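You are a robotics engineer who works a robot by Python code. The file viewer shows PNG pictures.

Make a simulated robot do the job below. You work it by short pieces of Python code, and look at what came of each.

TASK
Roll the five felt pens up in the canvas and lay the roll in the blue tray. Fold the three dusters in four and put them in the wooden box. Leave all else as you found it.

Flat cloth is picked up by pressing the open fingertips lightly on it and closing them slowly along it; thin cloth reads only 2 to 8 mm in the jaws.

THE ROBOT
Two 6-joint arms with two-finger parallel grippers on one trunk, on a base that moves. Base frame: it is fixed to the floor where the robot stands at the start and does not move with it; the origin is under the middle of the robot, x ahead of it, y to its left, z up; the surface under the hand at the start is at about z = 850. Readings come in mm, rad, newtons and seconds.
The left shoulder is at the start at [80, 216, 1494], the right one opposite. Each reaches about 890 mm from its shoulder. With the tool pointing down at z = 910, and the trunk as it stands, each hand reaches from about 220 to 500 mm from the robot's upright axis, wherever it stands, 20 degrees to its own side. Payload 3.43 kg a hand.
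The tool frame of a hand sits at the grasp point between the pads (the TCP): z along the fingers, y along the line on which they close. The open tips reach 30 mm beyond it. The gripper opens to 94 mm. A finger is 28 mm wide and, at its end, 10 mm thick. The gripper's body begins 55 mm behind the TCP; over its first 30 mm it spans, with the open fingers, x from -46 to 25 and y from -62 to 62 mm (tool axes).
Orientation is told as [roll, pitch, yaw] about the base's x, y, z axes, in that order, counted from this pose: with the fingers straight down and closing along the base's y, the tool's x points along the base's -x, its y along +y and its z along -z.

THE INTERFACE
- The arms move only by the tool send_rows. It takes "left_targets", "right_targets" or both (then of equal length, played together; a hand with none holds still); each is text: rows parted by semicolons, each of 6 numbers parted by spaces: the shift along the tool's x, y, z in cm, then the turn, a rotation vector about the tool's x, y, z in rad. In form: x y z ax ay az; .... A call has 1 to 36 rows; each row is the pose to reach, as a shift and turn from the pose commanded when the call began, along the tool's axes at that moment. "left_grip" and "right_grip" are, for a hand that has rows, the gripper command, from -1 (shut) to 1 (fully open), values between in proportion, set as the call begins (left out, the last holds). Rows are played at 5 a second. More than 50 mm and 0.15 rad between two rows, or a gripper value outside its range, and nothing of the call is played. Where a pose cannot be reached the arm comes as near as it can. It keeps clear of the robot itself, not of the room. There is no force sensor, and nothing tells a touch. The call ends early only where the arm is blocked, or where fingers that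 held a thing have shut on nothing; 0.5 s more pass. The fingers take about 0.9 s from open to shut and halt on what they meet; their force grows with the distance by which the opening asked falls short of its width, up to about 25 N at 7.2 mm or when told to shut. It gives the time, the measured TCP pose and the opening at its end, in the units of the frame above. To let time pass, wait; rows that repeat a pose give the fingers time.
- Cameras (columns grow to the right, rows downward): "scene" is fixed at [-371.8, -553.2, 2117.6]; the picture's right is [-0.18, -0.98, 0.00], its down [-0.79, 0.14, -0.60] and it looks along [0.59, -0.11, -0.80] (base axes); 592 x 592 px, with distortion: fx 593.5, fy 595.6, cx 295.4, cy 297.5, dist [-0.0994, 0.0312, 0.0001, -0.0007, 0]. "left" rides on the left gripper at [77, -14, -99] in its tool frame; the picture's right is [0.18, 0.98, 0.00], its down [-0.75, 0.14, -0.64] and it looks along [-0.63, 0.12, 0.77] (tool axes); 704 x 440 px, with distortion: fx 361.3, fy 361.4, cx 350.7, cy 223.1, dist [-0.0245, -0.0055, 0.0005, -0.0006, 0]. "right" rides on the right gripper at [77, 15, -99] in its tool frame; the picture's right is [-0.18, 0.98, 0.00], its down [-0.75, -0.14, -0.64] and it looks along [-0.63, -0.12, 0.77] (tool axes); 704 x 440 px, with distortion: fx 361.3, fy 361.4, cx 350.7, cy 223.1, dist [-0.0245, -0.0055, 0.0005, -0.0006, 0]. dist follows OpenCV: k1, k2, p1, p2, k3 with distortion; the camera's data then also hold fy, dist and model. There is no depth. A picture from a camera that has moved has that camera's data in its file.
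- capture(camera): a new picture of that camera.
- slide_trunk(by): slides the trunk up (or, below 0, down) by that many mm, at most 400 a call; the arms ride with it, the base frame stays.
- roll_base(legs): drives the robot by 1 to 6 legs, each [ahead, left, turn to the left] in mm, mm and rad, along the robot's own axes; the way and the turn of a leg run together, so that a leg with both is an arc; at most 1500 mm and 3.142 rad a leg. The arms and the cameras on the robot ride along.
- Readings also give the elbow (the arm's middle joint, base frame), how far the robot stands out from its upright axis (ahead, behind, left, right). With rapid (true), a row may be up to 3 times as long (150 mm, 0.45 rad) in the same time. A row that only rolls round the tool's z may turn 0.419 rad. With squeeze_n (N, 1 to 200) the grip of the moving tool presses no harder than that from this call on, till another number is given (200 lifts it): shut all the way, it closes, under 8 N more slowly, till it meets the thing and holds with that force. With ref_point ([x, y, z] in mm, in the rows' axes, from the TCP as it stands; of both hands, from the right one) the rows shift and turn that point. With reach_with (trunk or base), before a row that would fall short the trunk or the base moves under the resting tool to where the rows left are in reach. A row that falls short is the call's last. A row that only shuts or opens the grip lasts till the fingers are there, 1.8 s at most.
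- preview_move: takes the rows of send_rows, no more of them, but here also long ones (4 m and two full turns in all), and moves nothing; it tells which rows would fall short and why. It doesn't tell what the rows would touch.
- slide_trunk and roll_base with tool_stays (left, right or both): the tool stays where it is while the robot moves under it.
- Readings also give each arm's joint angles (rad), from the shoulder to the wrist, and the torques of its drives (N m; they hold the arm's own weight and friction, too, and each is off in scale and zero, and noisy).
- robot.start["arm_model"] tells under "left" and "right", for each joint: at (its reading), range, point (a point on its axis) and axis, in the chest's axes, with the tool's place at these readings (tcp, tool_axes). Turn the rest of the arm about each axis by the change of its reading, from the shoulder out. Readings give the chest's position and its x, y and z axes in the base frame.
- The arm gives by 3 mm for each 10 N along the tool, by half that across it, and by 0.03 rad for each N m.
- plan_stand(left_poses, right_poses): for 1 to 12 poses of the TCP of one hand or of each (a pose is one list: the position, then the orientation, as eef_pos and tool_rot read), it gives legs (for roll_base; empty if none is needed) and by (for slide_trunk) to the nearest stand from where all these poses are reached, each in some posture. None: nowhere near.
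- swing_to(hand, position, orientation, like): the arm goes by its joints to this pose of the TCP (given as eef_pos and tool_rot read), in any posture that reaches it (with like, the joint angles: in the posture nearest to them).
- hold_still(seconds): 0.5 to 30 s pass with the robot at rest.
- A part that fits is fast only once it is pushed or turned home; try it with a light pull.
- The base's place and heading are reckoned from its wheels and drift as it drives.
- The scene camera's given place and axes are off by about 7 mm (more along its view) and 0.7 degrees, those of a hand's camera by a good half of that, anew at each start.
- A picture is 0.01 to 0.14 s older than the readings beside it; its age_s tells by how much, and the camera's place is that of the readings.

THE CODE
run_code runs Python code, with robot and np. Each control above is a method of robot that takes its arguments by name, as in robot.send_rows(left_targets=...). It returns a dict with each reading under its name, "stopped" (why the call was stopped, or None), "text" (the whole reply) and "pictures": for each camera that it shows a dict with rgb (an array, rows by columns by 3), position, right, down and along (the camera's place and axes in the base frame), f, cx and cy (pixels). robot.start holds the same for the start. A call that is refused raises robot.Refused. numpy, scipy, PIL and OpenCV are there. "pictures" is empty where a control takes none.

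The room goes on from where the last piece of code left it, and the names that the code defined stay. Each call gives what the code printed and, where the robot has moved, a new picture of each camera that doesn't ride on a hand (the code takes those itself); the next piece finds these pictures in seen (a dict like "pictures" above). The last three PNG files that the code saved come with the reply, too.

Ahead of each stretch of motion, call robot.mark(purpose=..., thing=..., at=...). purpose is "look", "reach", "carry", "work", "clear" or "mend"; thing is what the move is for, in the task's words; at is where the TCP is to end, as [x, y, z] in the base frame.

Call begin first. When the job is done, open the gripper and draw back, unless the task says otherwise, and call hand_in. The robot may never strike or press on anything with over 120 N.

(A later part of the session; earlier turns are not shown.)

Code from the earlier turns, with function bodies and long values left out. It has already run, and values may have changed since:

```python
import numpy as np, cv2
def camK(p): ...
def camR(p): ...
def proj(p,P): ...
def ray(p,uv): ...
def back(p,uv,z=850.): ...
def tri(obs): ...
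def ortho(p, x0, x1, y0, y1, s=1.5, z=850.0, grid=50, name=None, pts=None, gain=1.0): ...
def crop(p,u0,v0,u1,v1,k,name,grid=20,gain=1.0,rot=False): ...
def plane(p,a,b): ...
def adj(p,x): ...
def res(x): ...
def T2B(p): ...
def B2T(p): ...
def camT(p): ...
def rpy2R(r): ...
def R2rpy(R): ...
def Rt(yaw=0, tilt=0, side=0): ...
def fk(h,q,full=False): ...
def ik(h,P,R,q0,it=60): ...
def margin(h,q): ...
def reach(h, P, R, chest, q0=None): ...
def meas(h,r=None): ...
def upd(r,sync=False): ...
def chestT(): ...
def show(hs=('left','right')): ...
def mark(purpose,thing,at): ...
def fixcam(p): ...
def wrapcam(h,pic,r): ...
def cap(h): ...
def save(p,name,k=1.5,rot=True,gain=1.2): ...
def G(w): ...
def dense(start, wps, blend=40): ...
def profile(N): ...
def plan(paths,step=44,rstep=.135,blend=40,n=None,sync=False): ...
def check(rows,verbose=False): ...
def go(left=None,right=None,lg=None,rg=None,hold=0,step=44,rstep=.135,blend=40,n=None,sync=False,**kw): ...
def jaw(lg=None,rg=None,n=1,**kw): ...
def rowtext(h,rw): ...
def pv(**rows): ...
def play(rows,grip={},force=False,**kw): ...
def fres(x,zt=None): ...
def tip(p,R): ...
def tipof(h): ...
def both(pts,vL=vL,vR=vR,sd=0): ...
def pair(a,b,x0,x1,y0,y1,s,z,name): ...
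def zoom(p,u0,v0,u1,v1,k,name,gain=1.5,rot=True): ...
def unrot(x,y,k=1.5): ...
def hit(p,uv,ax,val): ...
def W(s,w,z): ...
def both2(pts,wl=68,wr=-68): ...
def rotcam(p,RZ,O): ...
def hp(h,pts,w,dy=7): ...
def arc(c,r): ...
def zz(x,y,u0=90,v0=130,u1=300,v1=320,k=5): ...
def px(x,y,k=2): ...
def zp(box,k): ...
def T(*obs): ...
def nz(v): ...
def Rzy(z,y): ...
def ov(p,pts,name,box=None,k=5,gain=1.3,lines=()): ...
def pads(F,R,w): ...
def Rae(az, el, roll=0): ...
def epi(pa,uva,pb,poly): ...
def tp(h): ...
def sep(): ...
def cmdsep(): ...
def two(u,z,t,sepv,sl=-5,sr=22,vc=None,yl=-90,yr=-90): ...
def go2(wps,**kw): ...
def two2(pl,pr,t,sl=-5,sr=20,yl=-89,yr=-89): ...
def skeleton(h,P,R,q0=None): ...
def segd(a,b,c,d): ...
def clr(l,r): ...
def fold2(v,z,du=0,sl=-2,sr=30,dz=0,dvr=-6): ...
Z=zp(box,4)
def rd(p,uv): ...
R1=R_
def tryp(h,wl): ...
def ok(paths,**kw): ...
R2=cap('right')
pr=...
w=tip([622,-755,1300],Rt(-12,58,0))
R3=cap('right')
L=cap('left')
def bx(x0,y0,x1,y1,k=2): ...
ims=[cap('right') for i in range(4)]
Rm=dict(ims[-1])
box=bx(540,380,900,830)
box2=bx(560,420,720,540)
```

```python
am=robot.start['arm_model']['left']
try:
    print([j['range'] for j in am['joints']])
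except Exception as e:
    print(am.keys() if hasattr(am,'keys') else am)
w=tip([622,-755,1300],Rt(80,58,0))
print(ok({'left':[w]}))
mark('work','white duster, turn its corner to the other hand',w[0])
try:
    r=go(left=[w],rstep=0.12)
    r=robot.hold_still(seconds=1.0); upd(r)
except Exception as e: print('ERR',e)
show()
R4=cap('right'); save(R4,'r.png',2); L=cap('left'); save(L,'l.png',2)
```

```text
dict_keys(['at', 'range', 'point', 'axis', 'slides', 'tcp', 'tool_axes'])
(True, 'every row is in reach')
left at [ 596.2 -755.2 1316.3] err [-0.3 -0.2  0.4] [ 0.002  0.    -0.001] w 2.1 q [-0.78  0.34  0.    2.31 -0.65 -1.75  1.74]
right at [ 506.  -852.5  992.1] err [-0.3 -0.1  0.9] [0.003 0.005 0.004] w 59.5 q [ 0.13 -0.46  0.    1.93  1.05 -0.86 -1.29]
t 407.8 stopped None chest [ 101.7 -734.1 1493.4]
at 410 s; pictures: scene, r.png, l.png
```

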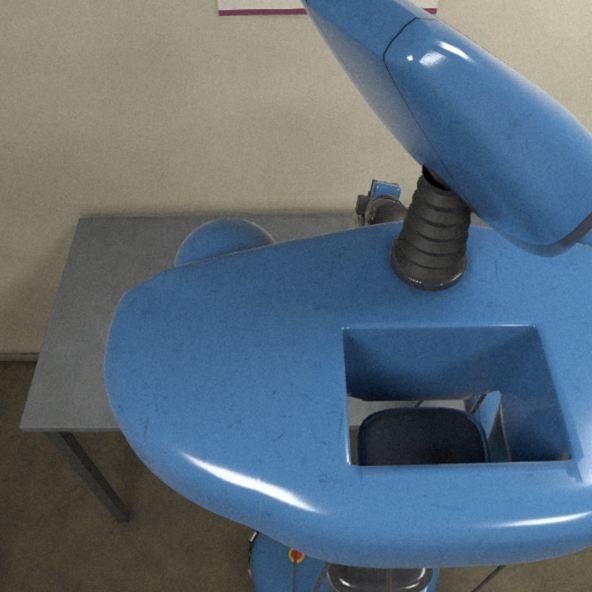

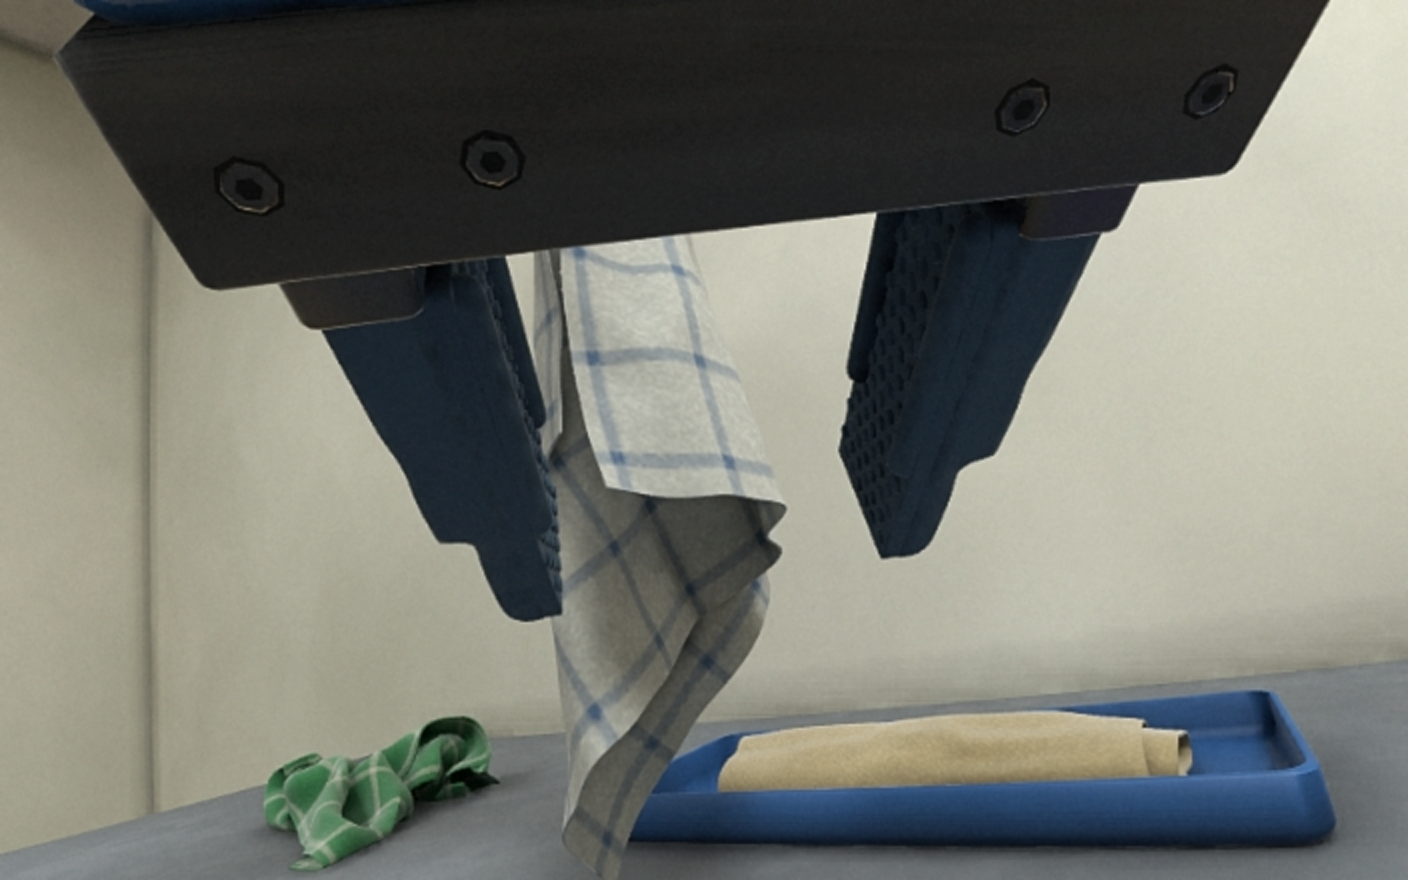

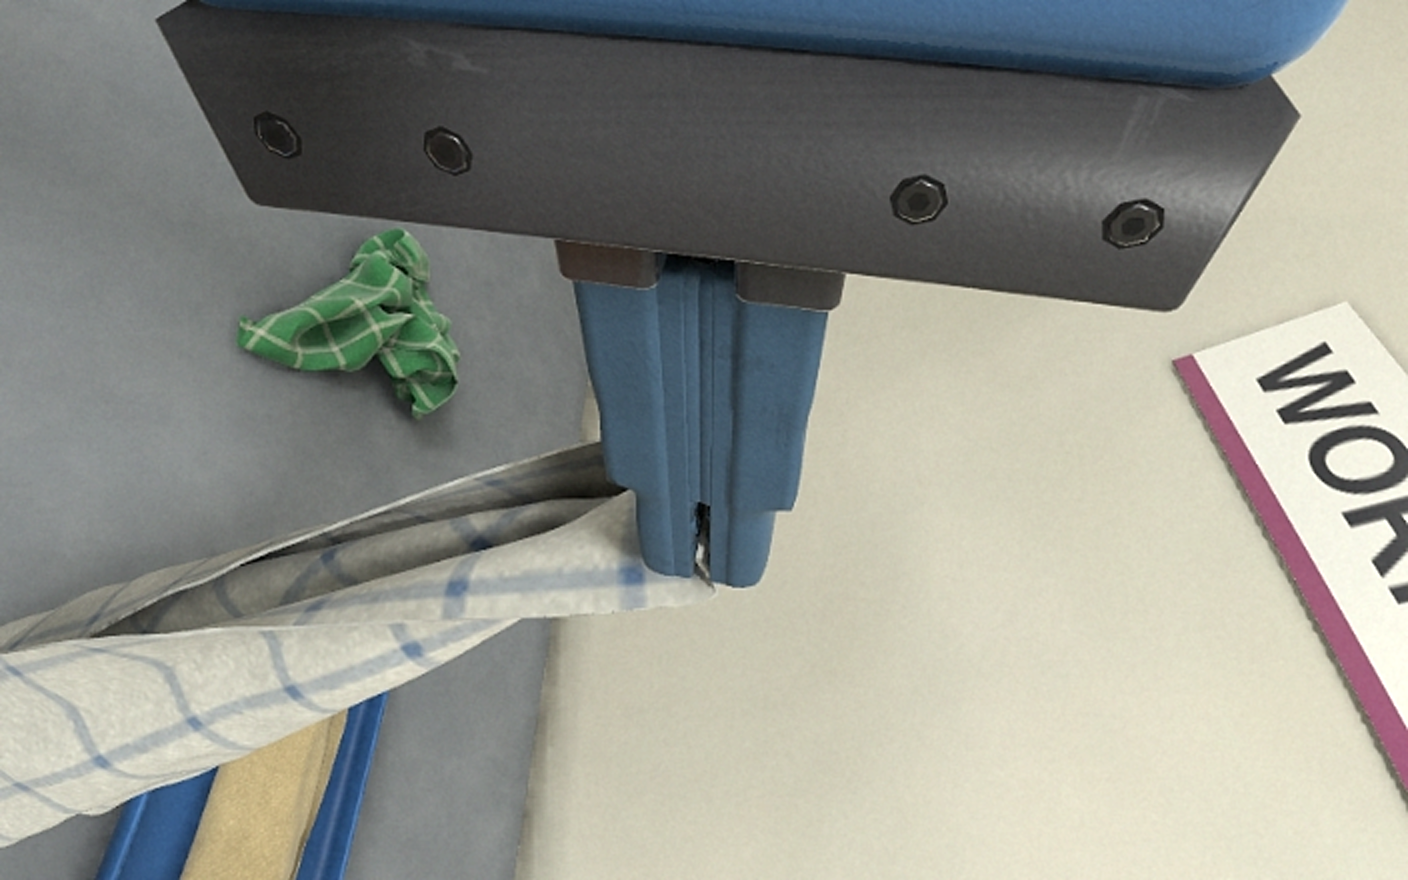

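```python
def capm(h,n=4):
    ims=[cap(h) for i in range(n)]
    d=np.abs(ims[0]['rgb'].astype(float)-ims[-1]['rgb'].astype(float)).mean(2)
    import cv2
    d=cv2.blur(d,(5,5))
    print('motion px',int((d>14).sum()))
    p=dict(ims[-1]); p['rgb']=np.mean([i['rgb'] for i in ims],0).astype(np.uint8)
    return p
R4=capm('right'); L4=capm('left')
box=bx(480,230,820,640)
zoom(R4,*box,5,'z.png',gain=1.4)
boxl=bx(0,400,740,860)
zoom(L4,*boxl,4,'z2.png',gain=1.2)
print(box,boxl)
print(am['range'])
```

```text
motion px 0
motion px 0
(293, 119, 463, 324) (333, 9, 703, 239)
[[-1.8675, 1.8675], [-1.15192, 2.16421], [0.0, 0.0], [0.03491, 2.56563], [-2.86234, 2.86234], [-2.00713, 2.00713], [-3.00197, 3.00197]]
at 413 s; pictures: z.png, z2.png
```

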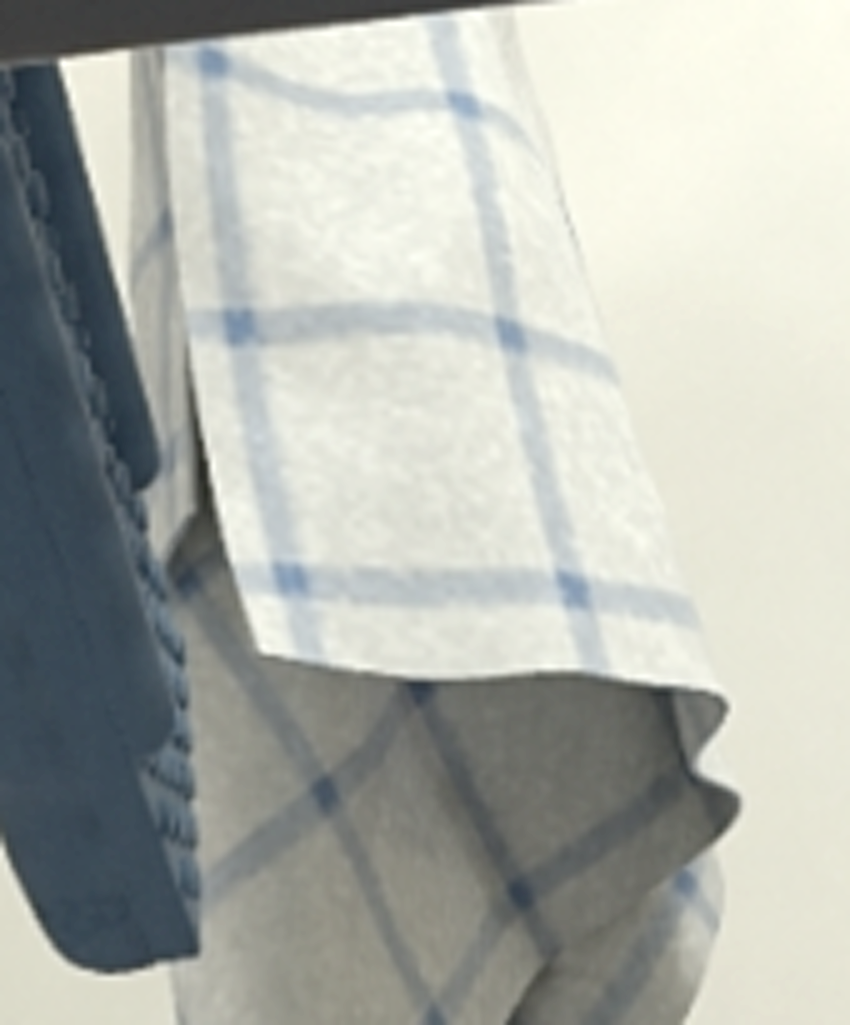

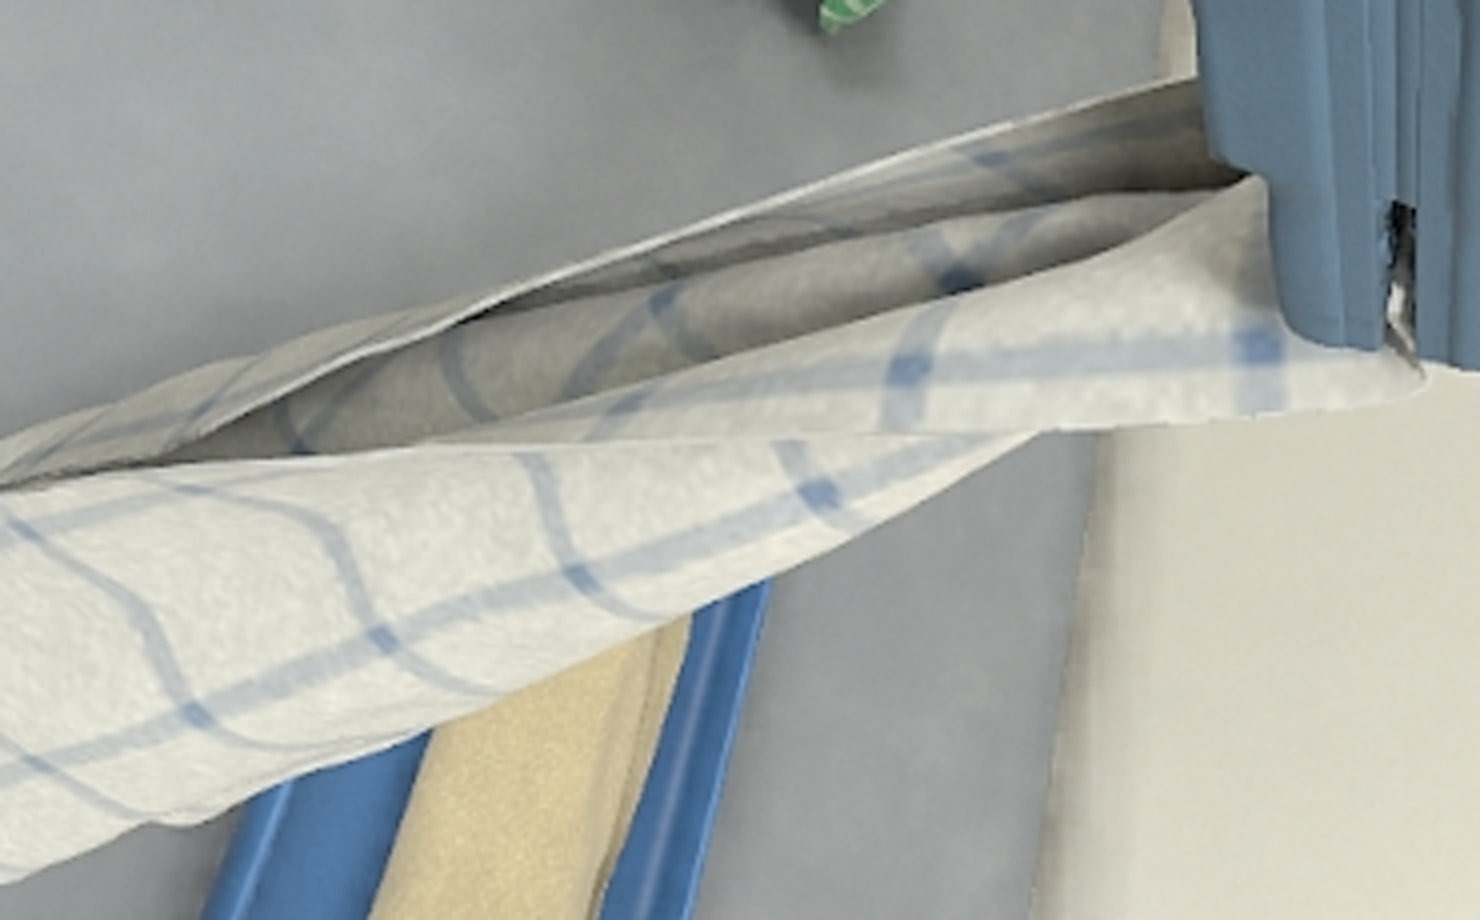

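```python
ZR=zp(box,5); ZL=zp(boxl,4)
for a in [(212,60),(240,325),(290,577)]:
    for b in [(190,490),(15,527)]:
        print('s1',a,b,T((R4,ZR(*a)),(L4,ZL(*b))))
for a in [(462,102),(511,334),(574,590)]:
    for b in [(382,638),(197,714),(25,765)]:
        print('s2',a,b,T((R4,ZR(*a)),(L4,ZL(*b))))
C=R4['position']
for nm,p in [('ELc',(260,655)),('ERc',(196,512)),('ER9',(168,465)),('ER8',(165,225))]:
    d=rd(R4,ZR(*p)); print(nm,[(C+d*r/np.hypot(d[0],d[1])).round() for r in (240,260,280,300)])
```

```text
s1 (212, 60) (190, 490) (array([ 589.2, -750.4, 1095.9]), array([0.9, 0.9]))
s1 (212, 60) (15, 527) (array([ 574.5, -761.6, 1086.1]), array([0.8, 0.8]))
s1 (240, 325) (190, 490) (array([ 599.7, -738.9, 1059.6]), array([0.7, 0.7]))
s1 (240, 325) (15, 527) (array([ 582.4, -752.5, 1051.6]), array([1.1, 1.1]))
s1 (290, 577) (190, 490) (array([ 611.6, -728.7, 1023. ]), array([1.2, 1.2]))
s1 (290, 577) (15, 527) (array([ 591.2, -744.6, 1017.6]), array([3., 3.]))
s2 (462, 102) (382, 638) (array([ 627.8, -764. , 1094.3]), array([1.9, 1.9]))
s2 (462, 102) (197, 714) (array([ 609.8, -778.1, 1083.2]), array([0.3, 0.3]))
s2 (462, 102) (25, 765) (array([ 594. , -788.7, 1074. ]), array([0.4, 0.4]))
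s2 (511, 334) (382, 638) (array([ 642.7, -755. , 1059.8]), array([2.5, 2.5]))
s2 (511, 334) (197, 714) (array([ 621.2, -771.6, 1050.7]), array([0.7, 0.7]))
s2 (511, 334) (25, 765) (array([ 602.9, -783.8, 1043.3]), array([0.7, 0.7]))
s2 (574, 590) (382, 638) (array([ 660.8, -745. , 1018.9]), array([4., 4.]))
s2 (574, 590) (197, 714) (array([ 634.9, -764.5, 1013. ]), array([1.8, 1.8]))
s2 (574, 590) (25, 765) (array([ 613.3, -778.8, 1008.4]), array([1.7, 1.7]))
ELc [array([ 580., -752., 1005.]), array([ 594., -738., 1008.]), array([ 609., -725., 1012.]), array([ 623., -711., 1015.])]
ERc [array([ 576., -748., 1025.]), array([ 590., -734., 1030.]), array([ 604., -720., 1036.]), array([ 618., -705., 1041.])]
ER9 [array([ 573., -746., 1032.]), array([ 587., -731., 1038.]), array([ 601., -717., 1044.]), array([ 616., -703., 1049.])]
ER8 [array([ 576., -748., 1067.]), array([ 590., -734., 1076.]), array([ 605., -720., 1084.]), array([ 619., -706., 1093.])]
at 413 s; pictures: none, as the robot has not moved
```

```python
w=tip([630,-755,1305],Rt(144,56,0))
print(ok({'left':[w]}))
mark('work','white duster, turn its corner to the other hand',w[0])
try:
    r=go(left=[w],rstep=0.11)
    r=robot.hold_still(seconds=1.0); upd(r)
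except Exception as e: print('ERR',e)
show()
R5=capm('right'); save(R5,'r.png',2); L5=capm('left'); save(L5,'l.png',2)
```

```text
(True, 'every row is in reach')
left at [ 605.1 -754.9 1322.1] err [-0.   0.1  0.3] [ 0.002 -0.002 -0.004] w 2.1 q [-0.75  0.38  0.    2.29 -0.62 -1.79  2.83]
right at [ 506.  -852.5  992.1] err [-0.3 -0.1  0.9] [0.003 0.005 0.004] w 59.5 q [ 0.13 -0.46  0.    1.93  1.05 -0.86 -1.29]
t 417.1 stopped None chest [ 101.7 -734.1 1493.4]
motion px 10337
motion px 0
at 419 s; pictures: scene, r.png, l.png
```

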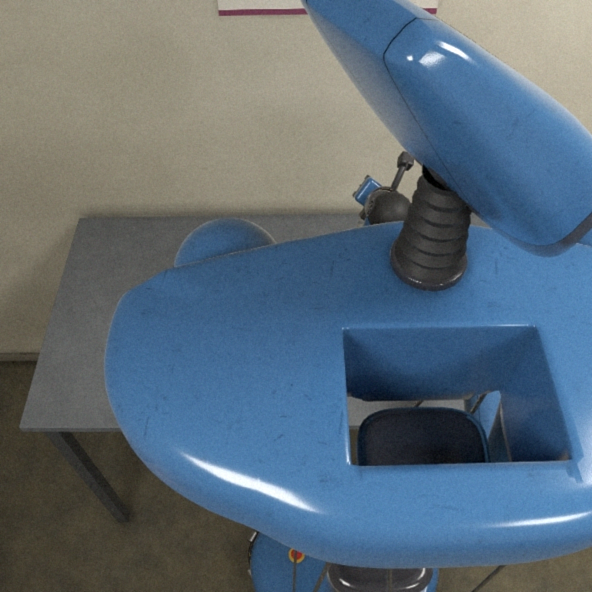

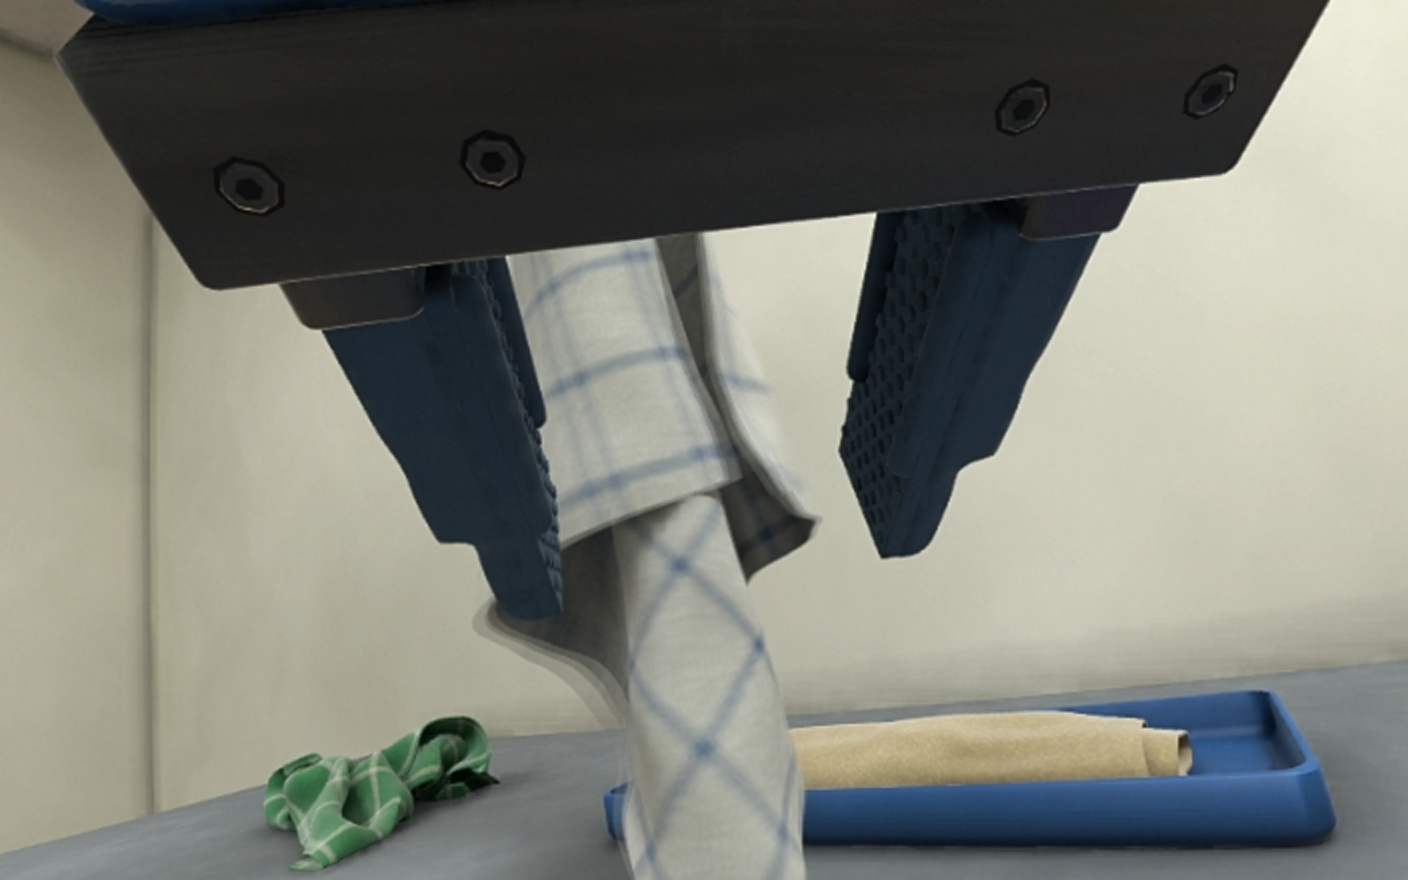

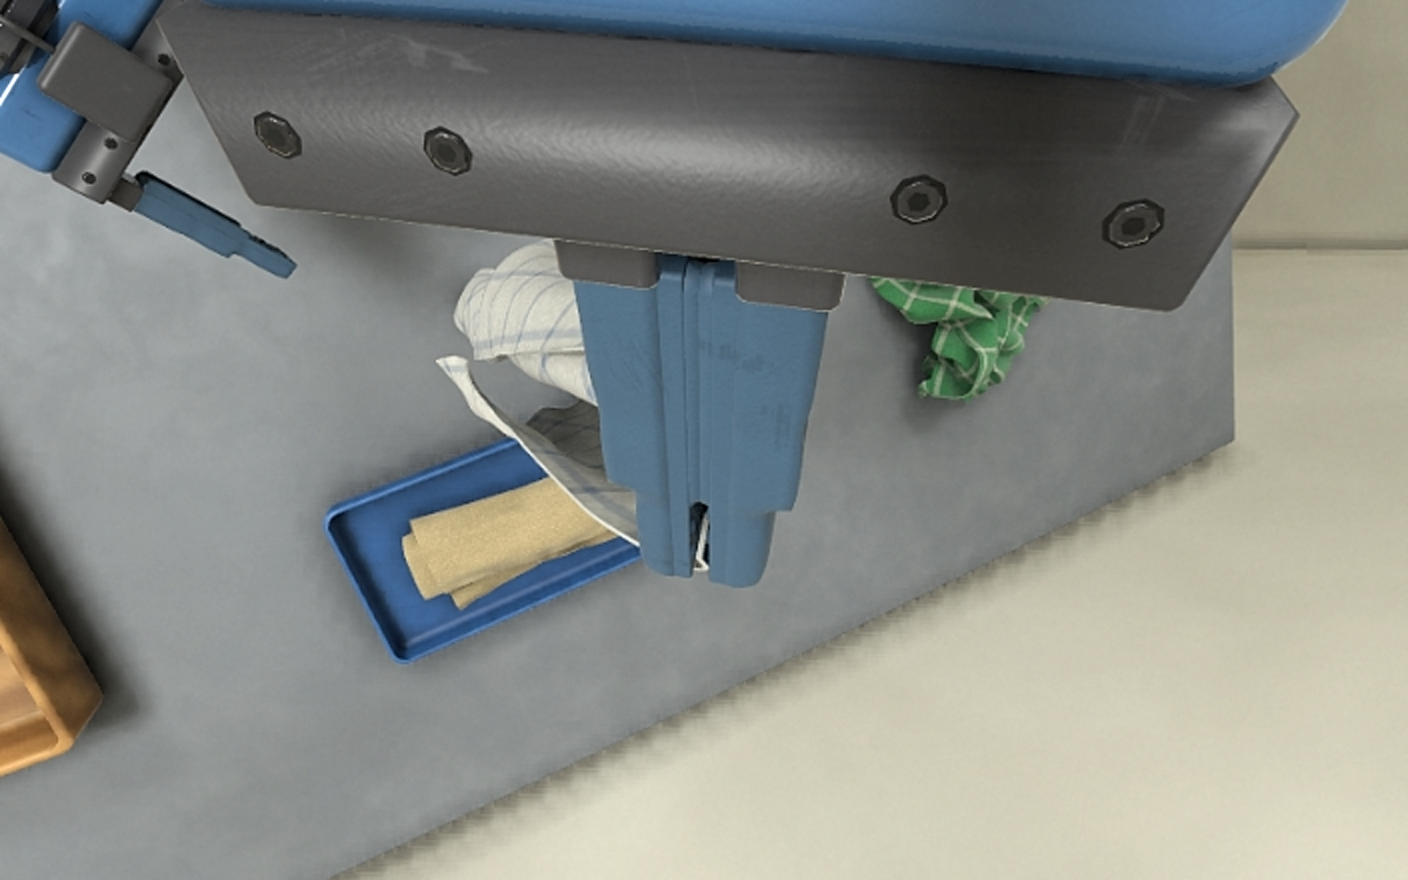

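```python
R5=capm('right'); L5=capm('left')
box=bx(500,230,860,620)
zoom(R5,*box,5,'z.png',gain=1.3)
boxl=bx(400,220,720,600)
zoom(L5,*boxl,6,'z2.png',gain=1.1)
print(box,boxl)
```

```text
motion px 1144
motion px 0
(273, 129, 453, 324) (343, 139, 503, 329)
at 419 s; pictures: z.png, z2.png
```

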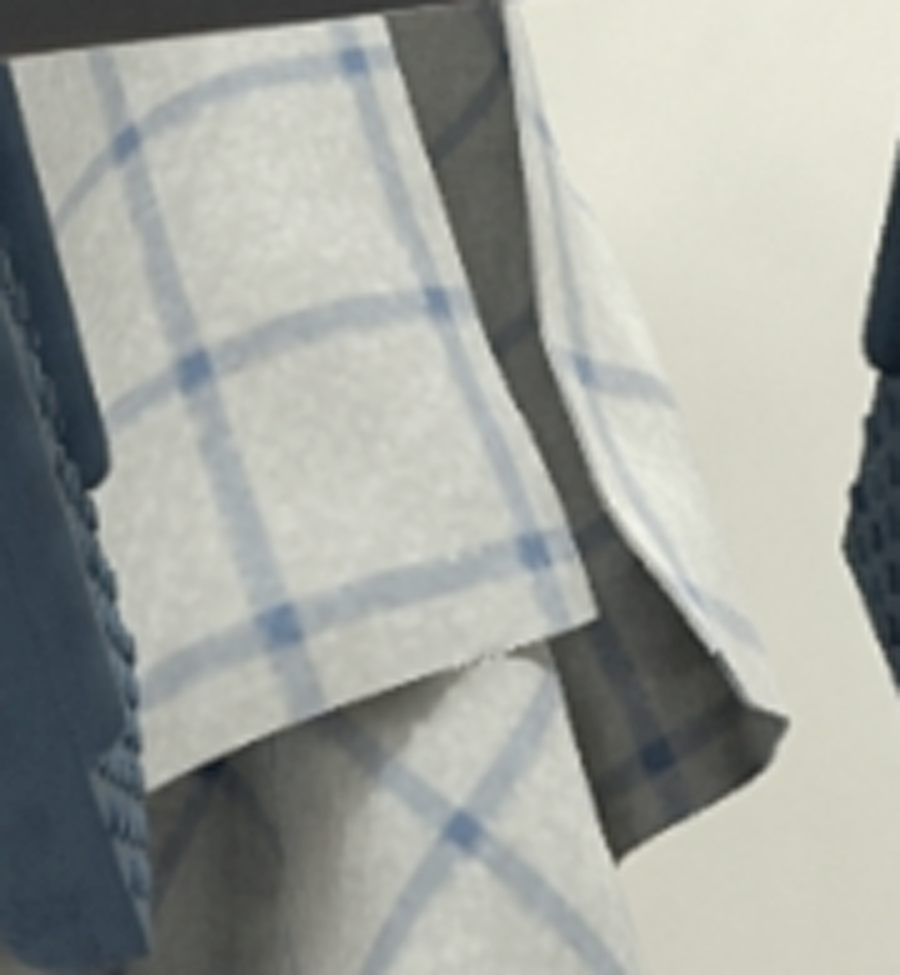

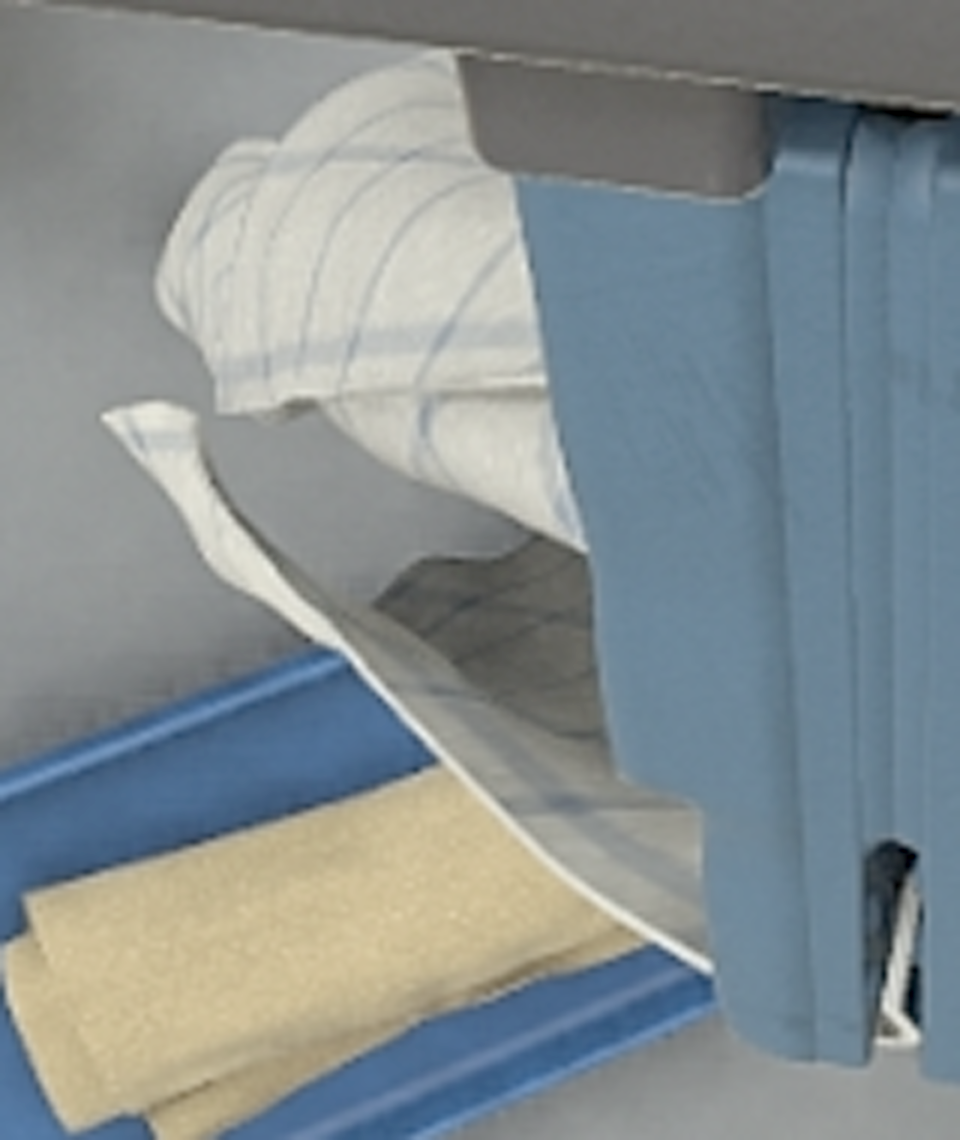

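```python
R5=capm('right'); L5=capm('left')
zoom(R5,*box,5,'z.png',gain=1.3)
ZR=zp(box,5); ZL=zp(boxl,6)
print('ELc',T((R5,ZR(788,720)),(L5,ZL(103,417))))
print('EL edge',T((R5,ZR(600,505)),(L5,ZL(185,408))),T((R5,ZR(540,325)),(L5,ZL(200,445))))
print('ERc',T((R5,ZR(597,615)),(L5,ZL(218,412))))
print('ER 9',T((R5,ZR(533,550)),(L5,ZL(222,372))))
print('ER 8',T((R5,ZR(435,303)),(L5,ZL(268,360))),T((R5,ZR(435,303)),(L5,ZL(240,368))))
print('ER 7',T((R5,ZR(352,60)),(L5,ZL(300,355))),T((R5,ZR(352,60)),(L5,ZL(268,360))))
print('ER s2 9',T((R5,ZR(279,625)),(L5,ZL(225,165))),T((R5,ZR(279,625)),(L5,ZL(215,180))))
print('bulge',T((R5,ZR(461,828)),(L5,ZL(190,260))))
```

```text
motion px 49017
motion px 0
ELc (array([ 623.2, -807.5,  983.2]), array([3.8, 3.8]))
EL edge (array([ 620.4, -789.9, 1018.4]), array([1.2, 1.2])) (array([ 622.1, -787.5, 1047.4]), array([1.4, 1.4]))
ERc (array([ 624.7, -783.9, 1004.1]), array([0.8, 0.8]))
ER 9 (array([ 616.3, -780.8, 1014.1]), array([0.6, 0.6]))
ER 8 (array([ 612. , -774.1, 1053. ]), array([0.8, 0.8])) (array([ 610.9, -777.2, 1052.2]), array([1.2, 1.2]))
ER 7 (array([ 607.4, -770.5, 1092.8]), array([0.1, 0.1])) (array([ 605.8, -773.8, 1091.2]), array([1.6, 1.6]))
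ER s2 9 (array([ 579.7, -766.2, 1005.5]), array([1.2, 1.2])) (array([ 580.7, -767.5, 1005.5]), array([2.9, 2.9]))
bulge (array([ 596.8, -777. ,  976.7]), array([1.2, 1.2]))
at 419 s; pictures: z.png
```

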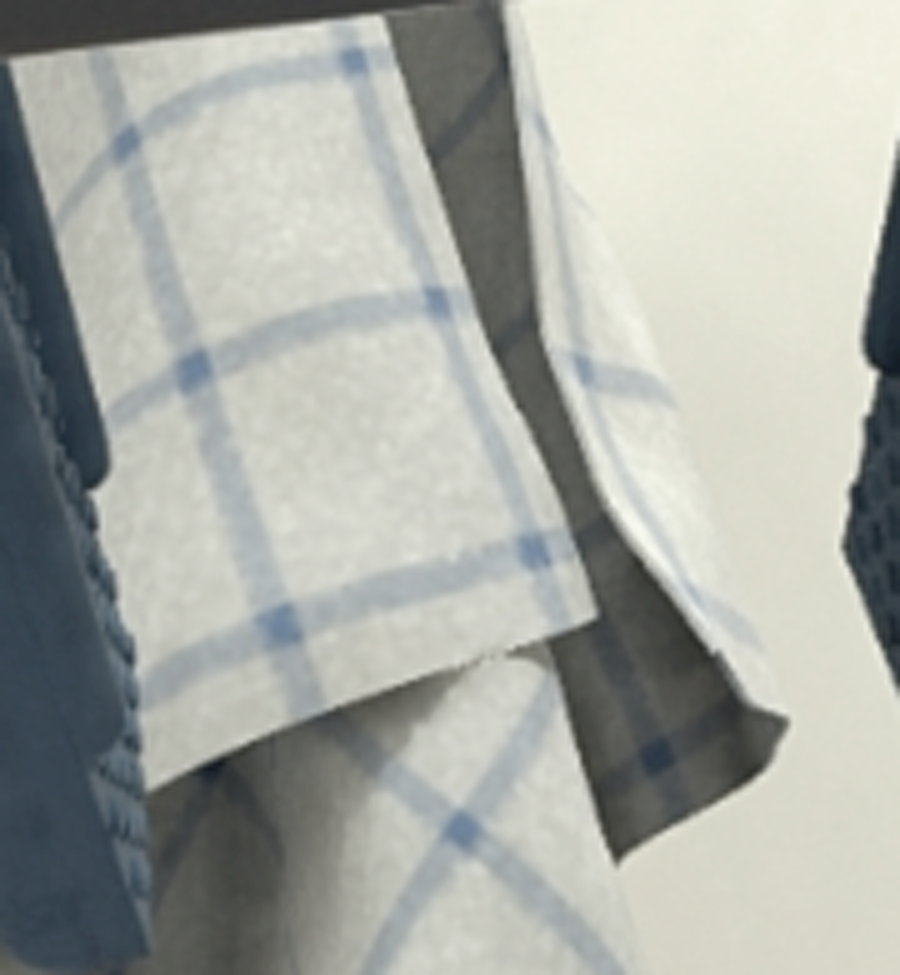

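```python
R5=capm('right',8); L5=capm('left',8)
b1=bx(700,380,850,580); b2=bx(420,330,540,470)
zoom(R5,*b1,10,'z.png',gain=1.05); zoom(L5,*b2,14,'z2.png',gain=0.95)
print(b1,b2)
```

```text
motion px 170158
motion px 0
(278, 149, 353, 249) (433, 204, 493, 274)
at 419 s; pictures: z.png, z2.png
```

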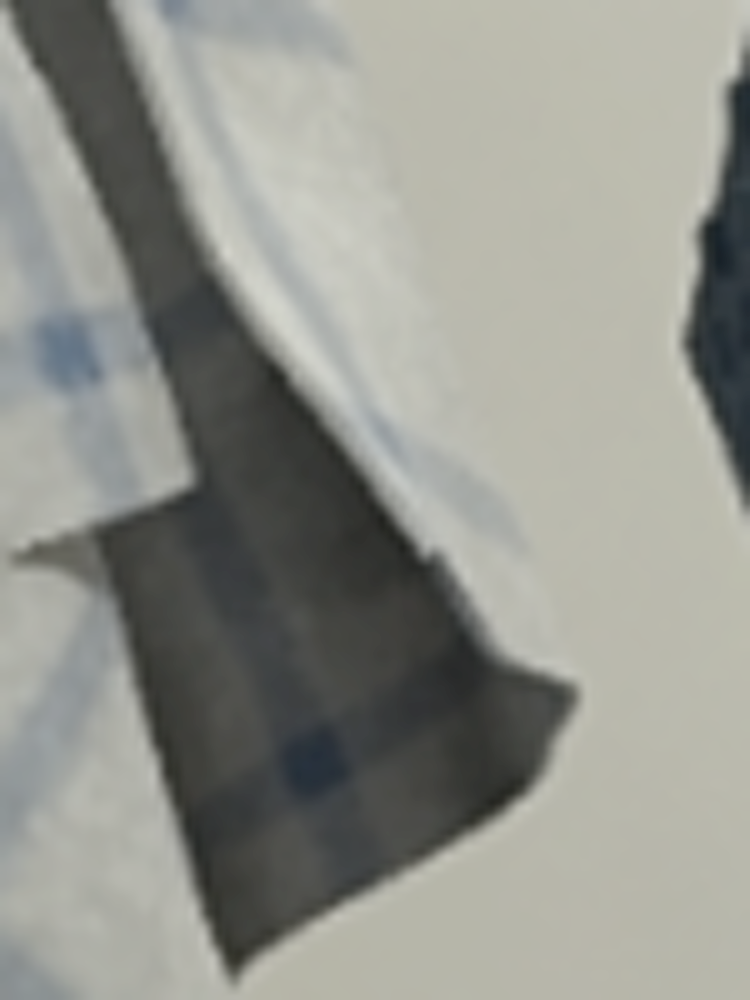

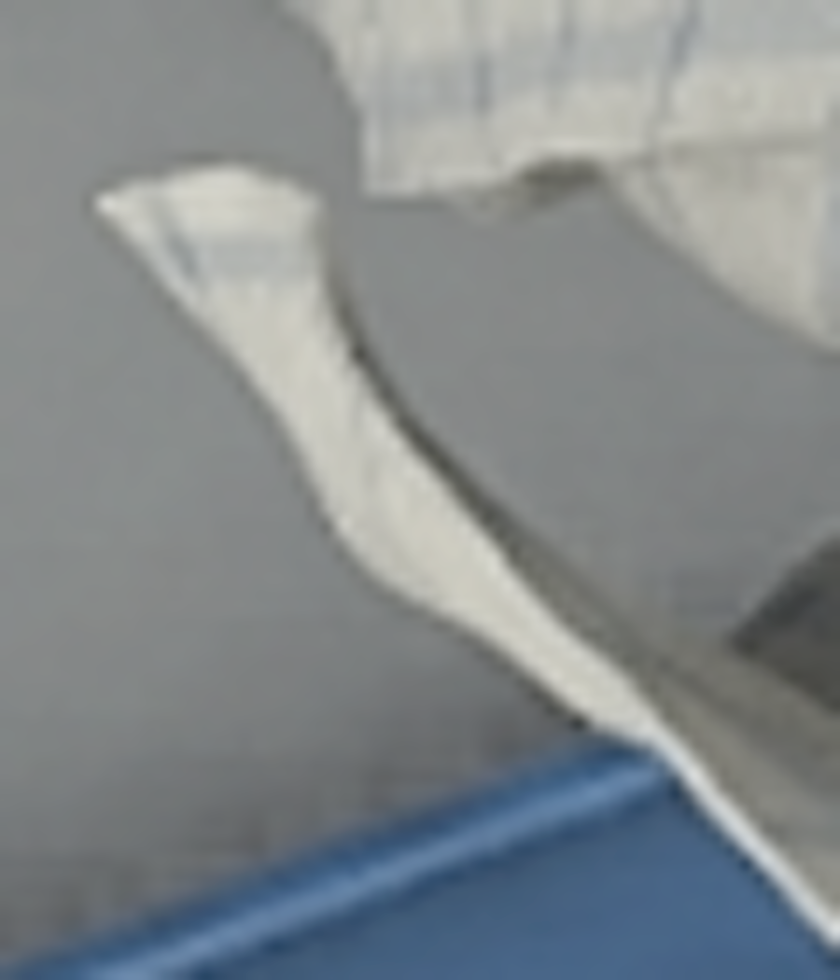

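```python
Z1=zp(b1,10); Z2=zp(b2,14)
print('corner',T((R5,Z1(430,560)),(L5,Z2(230,165))))
print('low bend',T((R5,Z1(578,692)),(L5,Z2(98,205))))
print('low mid',T((R5,Z1(490,655)),(L5,Z2(160,180))))
print('edge',T((R5,Z1(210,270)),(L5,Z2(320,210))))
print('x9',T((R5,Z1(385,435)),(L5,Z2(185,255))))
print('x9b (inside)',[ (R5['position']+rd(R5,Z1(315,760))*r).round() for r in (280,290,300)])
print('low far',[ (R5['position']+rd(R5,Z1(235,975))*r).round() for r in (290,300,310,320)])
print('x8',T((R5,Z1(175,5)),(L5,Z2(335,340))),T((R5,Z1(175,5)),(L5,Z2(355,380))))
```

```text
corner (array([ 622.6, -797.6,  994.1]), array([5.1, 5.1]))
low bend (array([ 623.2, -807.7,  983.1]), array([3.7, 3.7]))
low mid (array([ 622.3, -802.2,  986.8]), array([3.8, 3.8]))
edge (array([ 623.2, -788.7, 1018.3]), array([1.3, 1.3]))
x9 (array([ 625.3, -799.5, 1003.7]), array([0.8, 0.8]))
x9b (inside) [array([ 647., -777.,  985.]), array([ 656., -772.,  986.]), array([ 664., -768.,  986.])]
low far [array([ 652., -764.,  970.]), array([ 660., -759.,  970.]), array([ 669., -754.,  971.]), array([ 677., -748.,  971.])]
x8 (array([ 628.9, -789.2, 1039.7]), array([0.9, 0.9])) (array([ 631.8, -788.3, 1040.6]), array([1.5, 1.5]))
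at 419 s; pictures: none, as the robot has not moved
```

```python
Rg=Rae(48,22)
w=tip(np.array([622,-802,990])-42*Rg[:,2],Rg)
print(ok({'right':[w]}))
mark('reach','white duster, second corner',w[0])
try:
    r=go(right=[w],rg=30,step=30)
except Exception as e: print('ERR',e)
show()
R6=capm('right'); save(R6,'r.png',2); L6=capm('left')
zoom(L6,*boxl,6,'z2.png',gain=1.1)
```

```text
(True, 'every row is in reach')
left at [ 605.  -755.  1322.2] err [-0.1  0.   0.4] [ 0.002 -0.002 -0.004] w 2.1 q [-0.75  0.38  0.    2.29 -0.62 -1.79  2.83]
right at [ 577.2 -851.9 1017.4] err [-0.2 -0.3  0.4] [0.002 0.005 0.002] w 29.4 q [ 0.17 -0.23  0.    1.8   1.12 -1.05 -1.33]
t 420.3 stopped None chest [ 101.5 -734.1 1493.4]
motion px 65932
motion px 0
at 422 s; pictures: scene, r.png, z2.png
```

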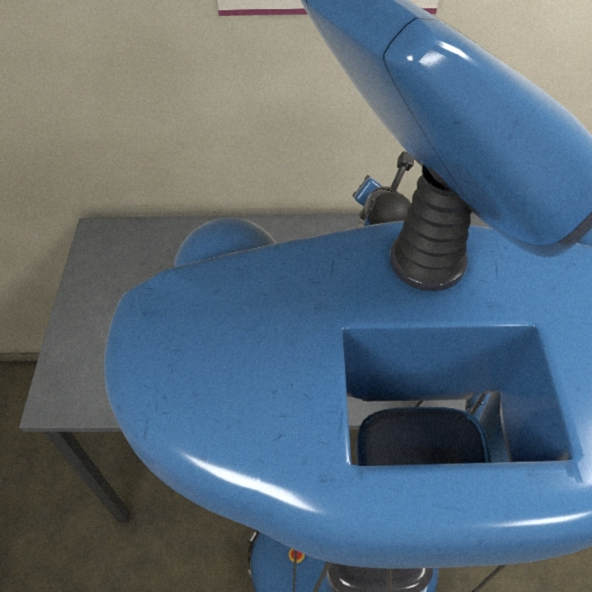

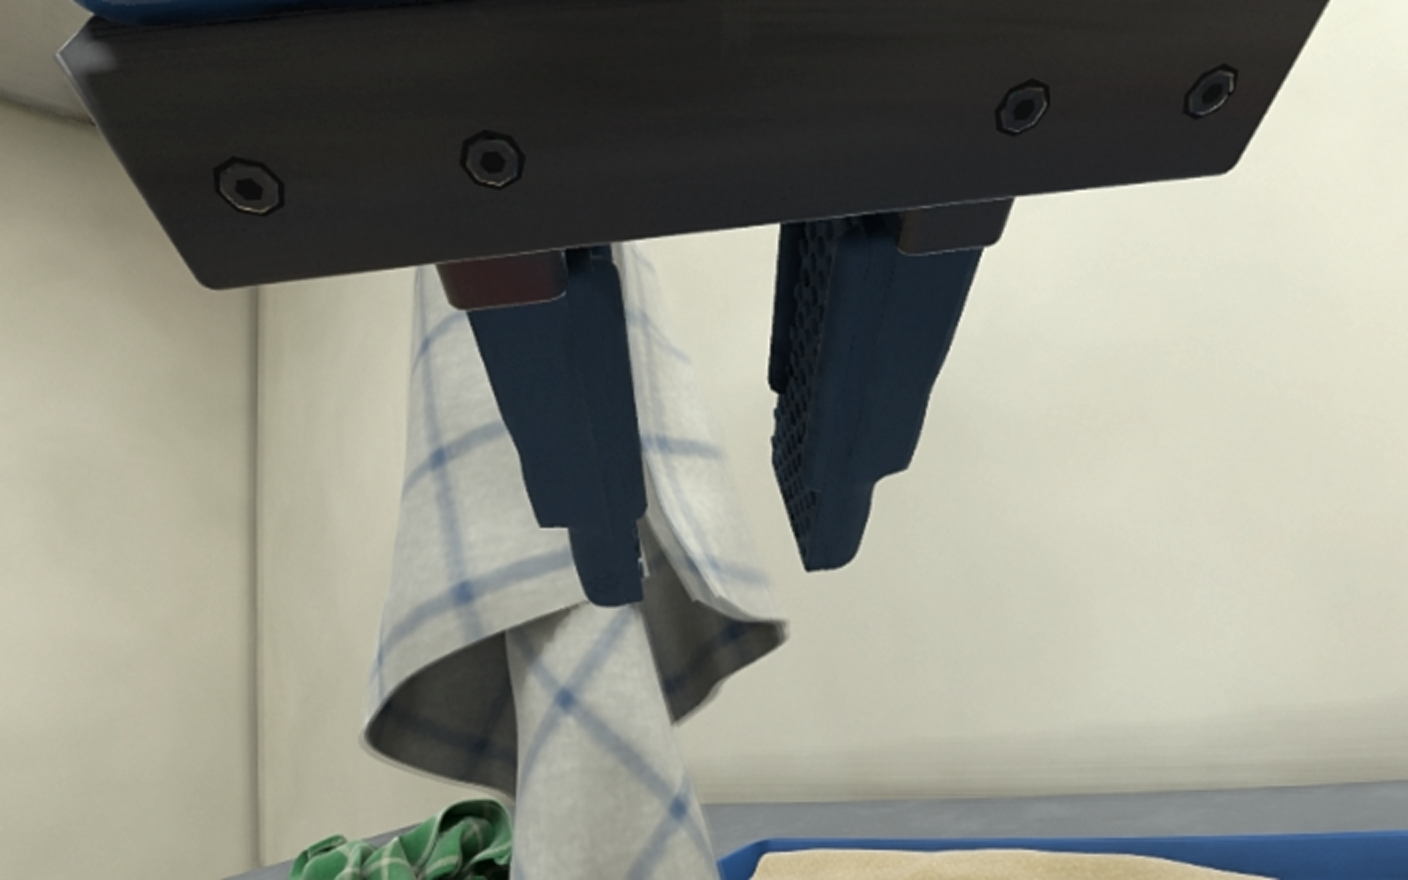

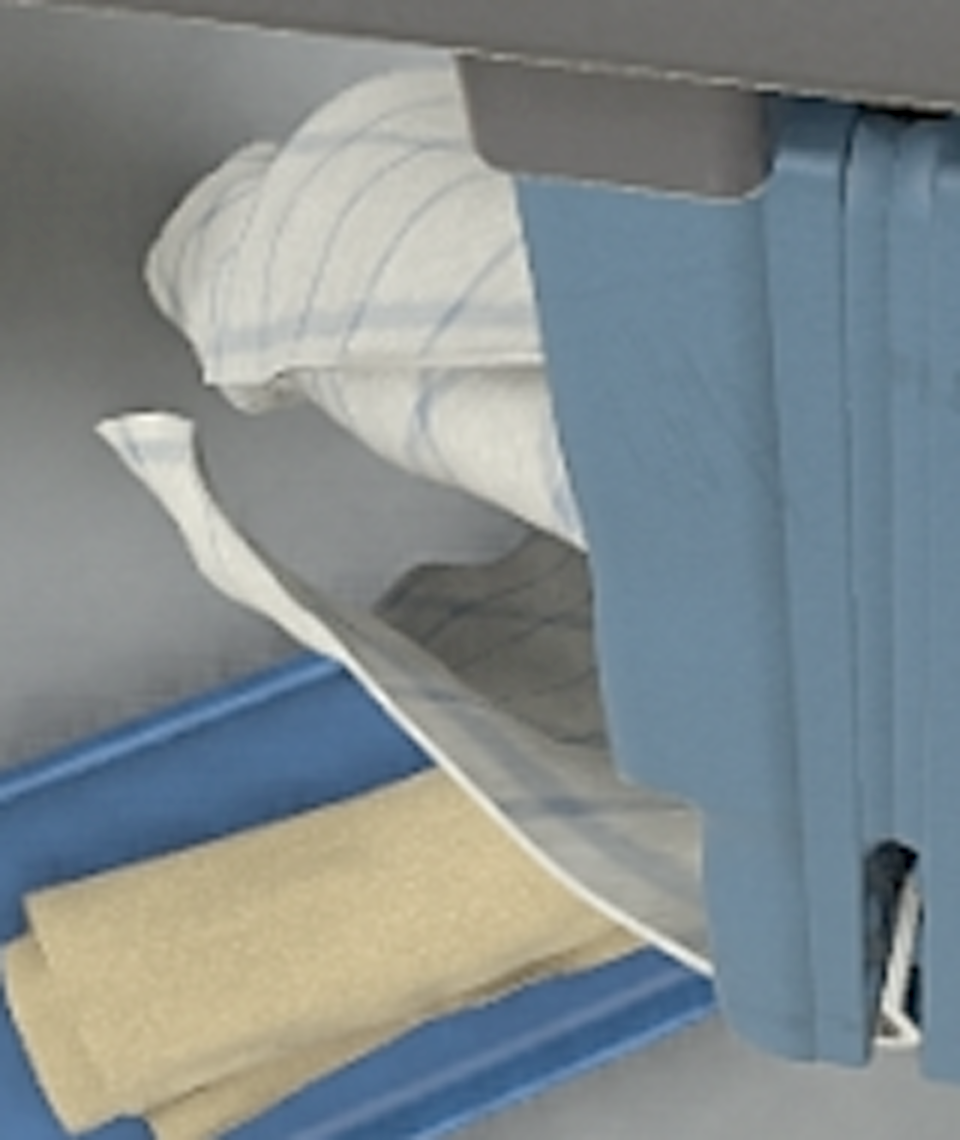

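```python
R6=capm('right',6); L6=capm('left',6)
b3=bx(560,400,880,740)
zoom(R6,*b3,6,'z.png',gain=1.2); zoom(L6,*b2,14,'z2.png',gain=0.95)
print(b3)
```

```text
motion px 0
motion px 0
(263, 69, 423, 239)
at 422 s; pictures: z.png, z2.png
```

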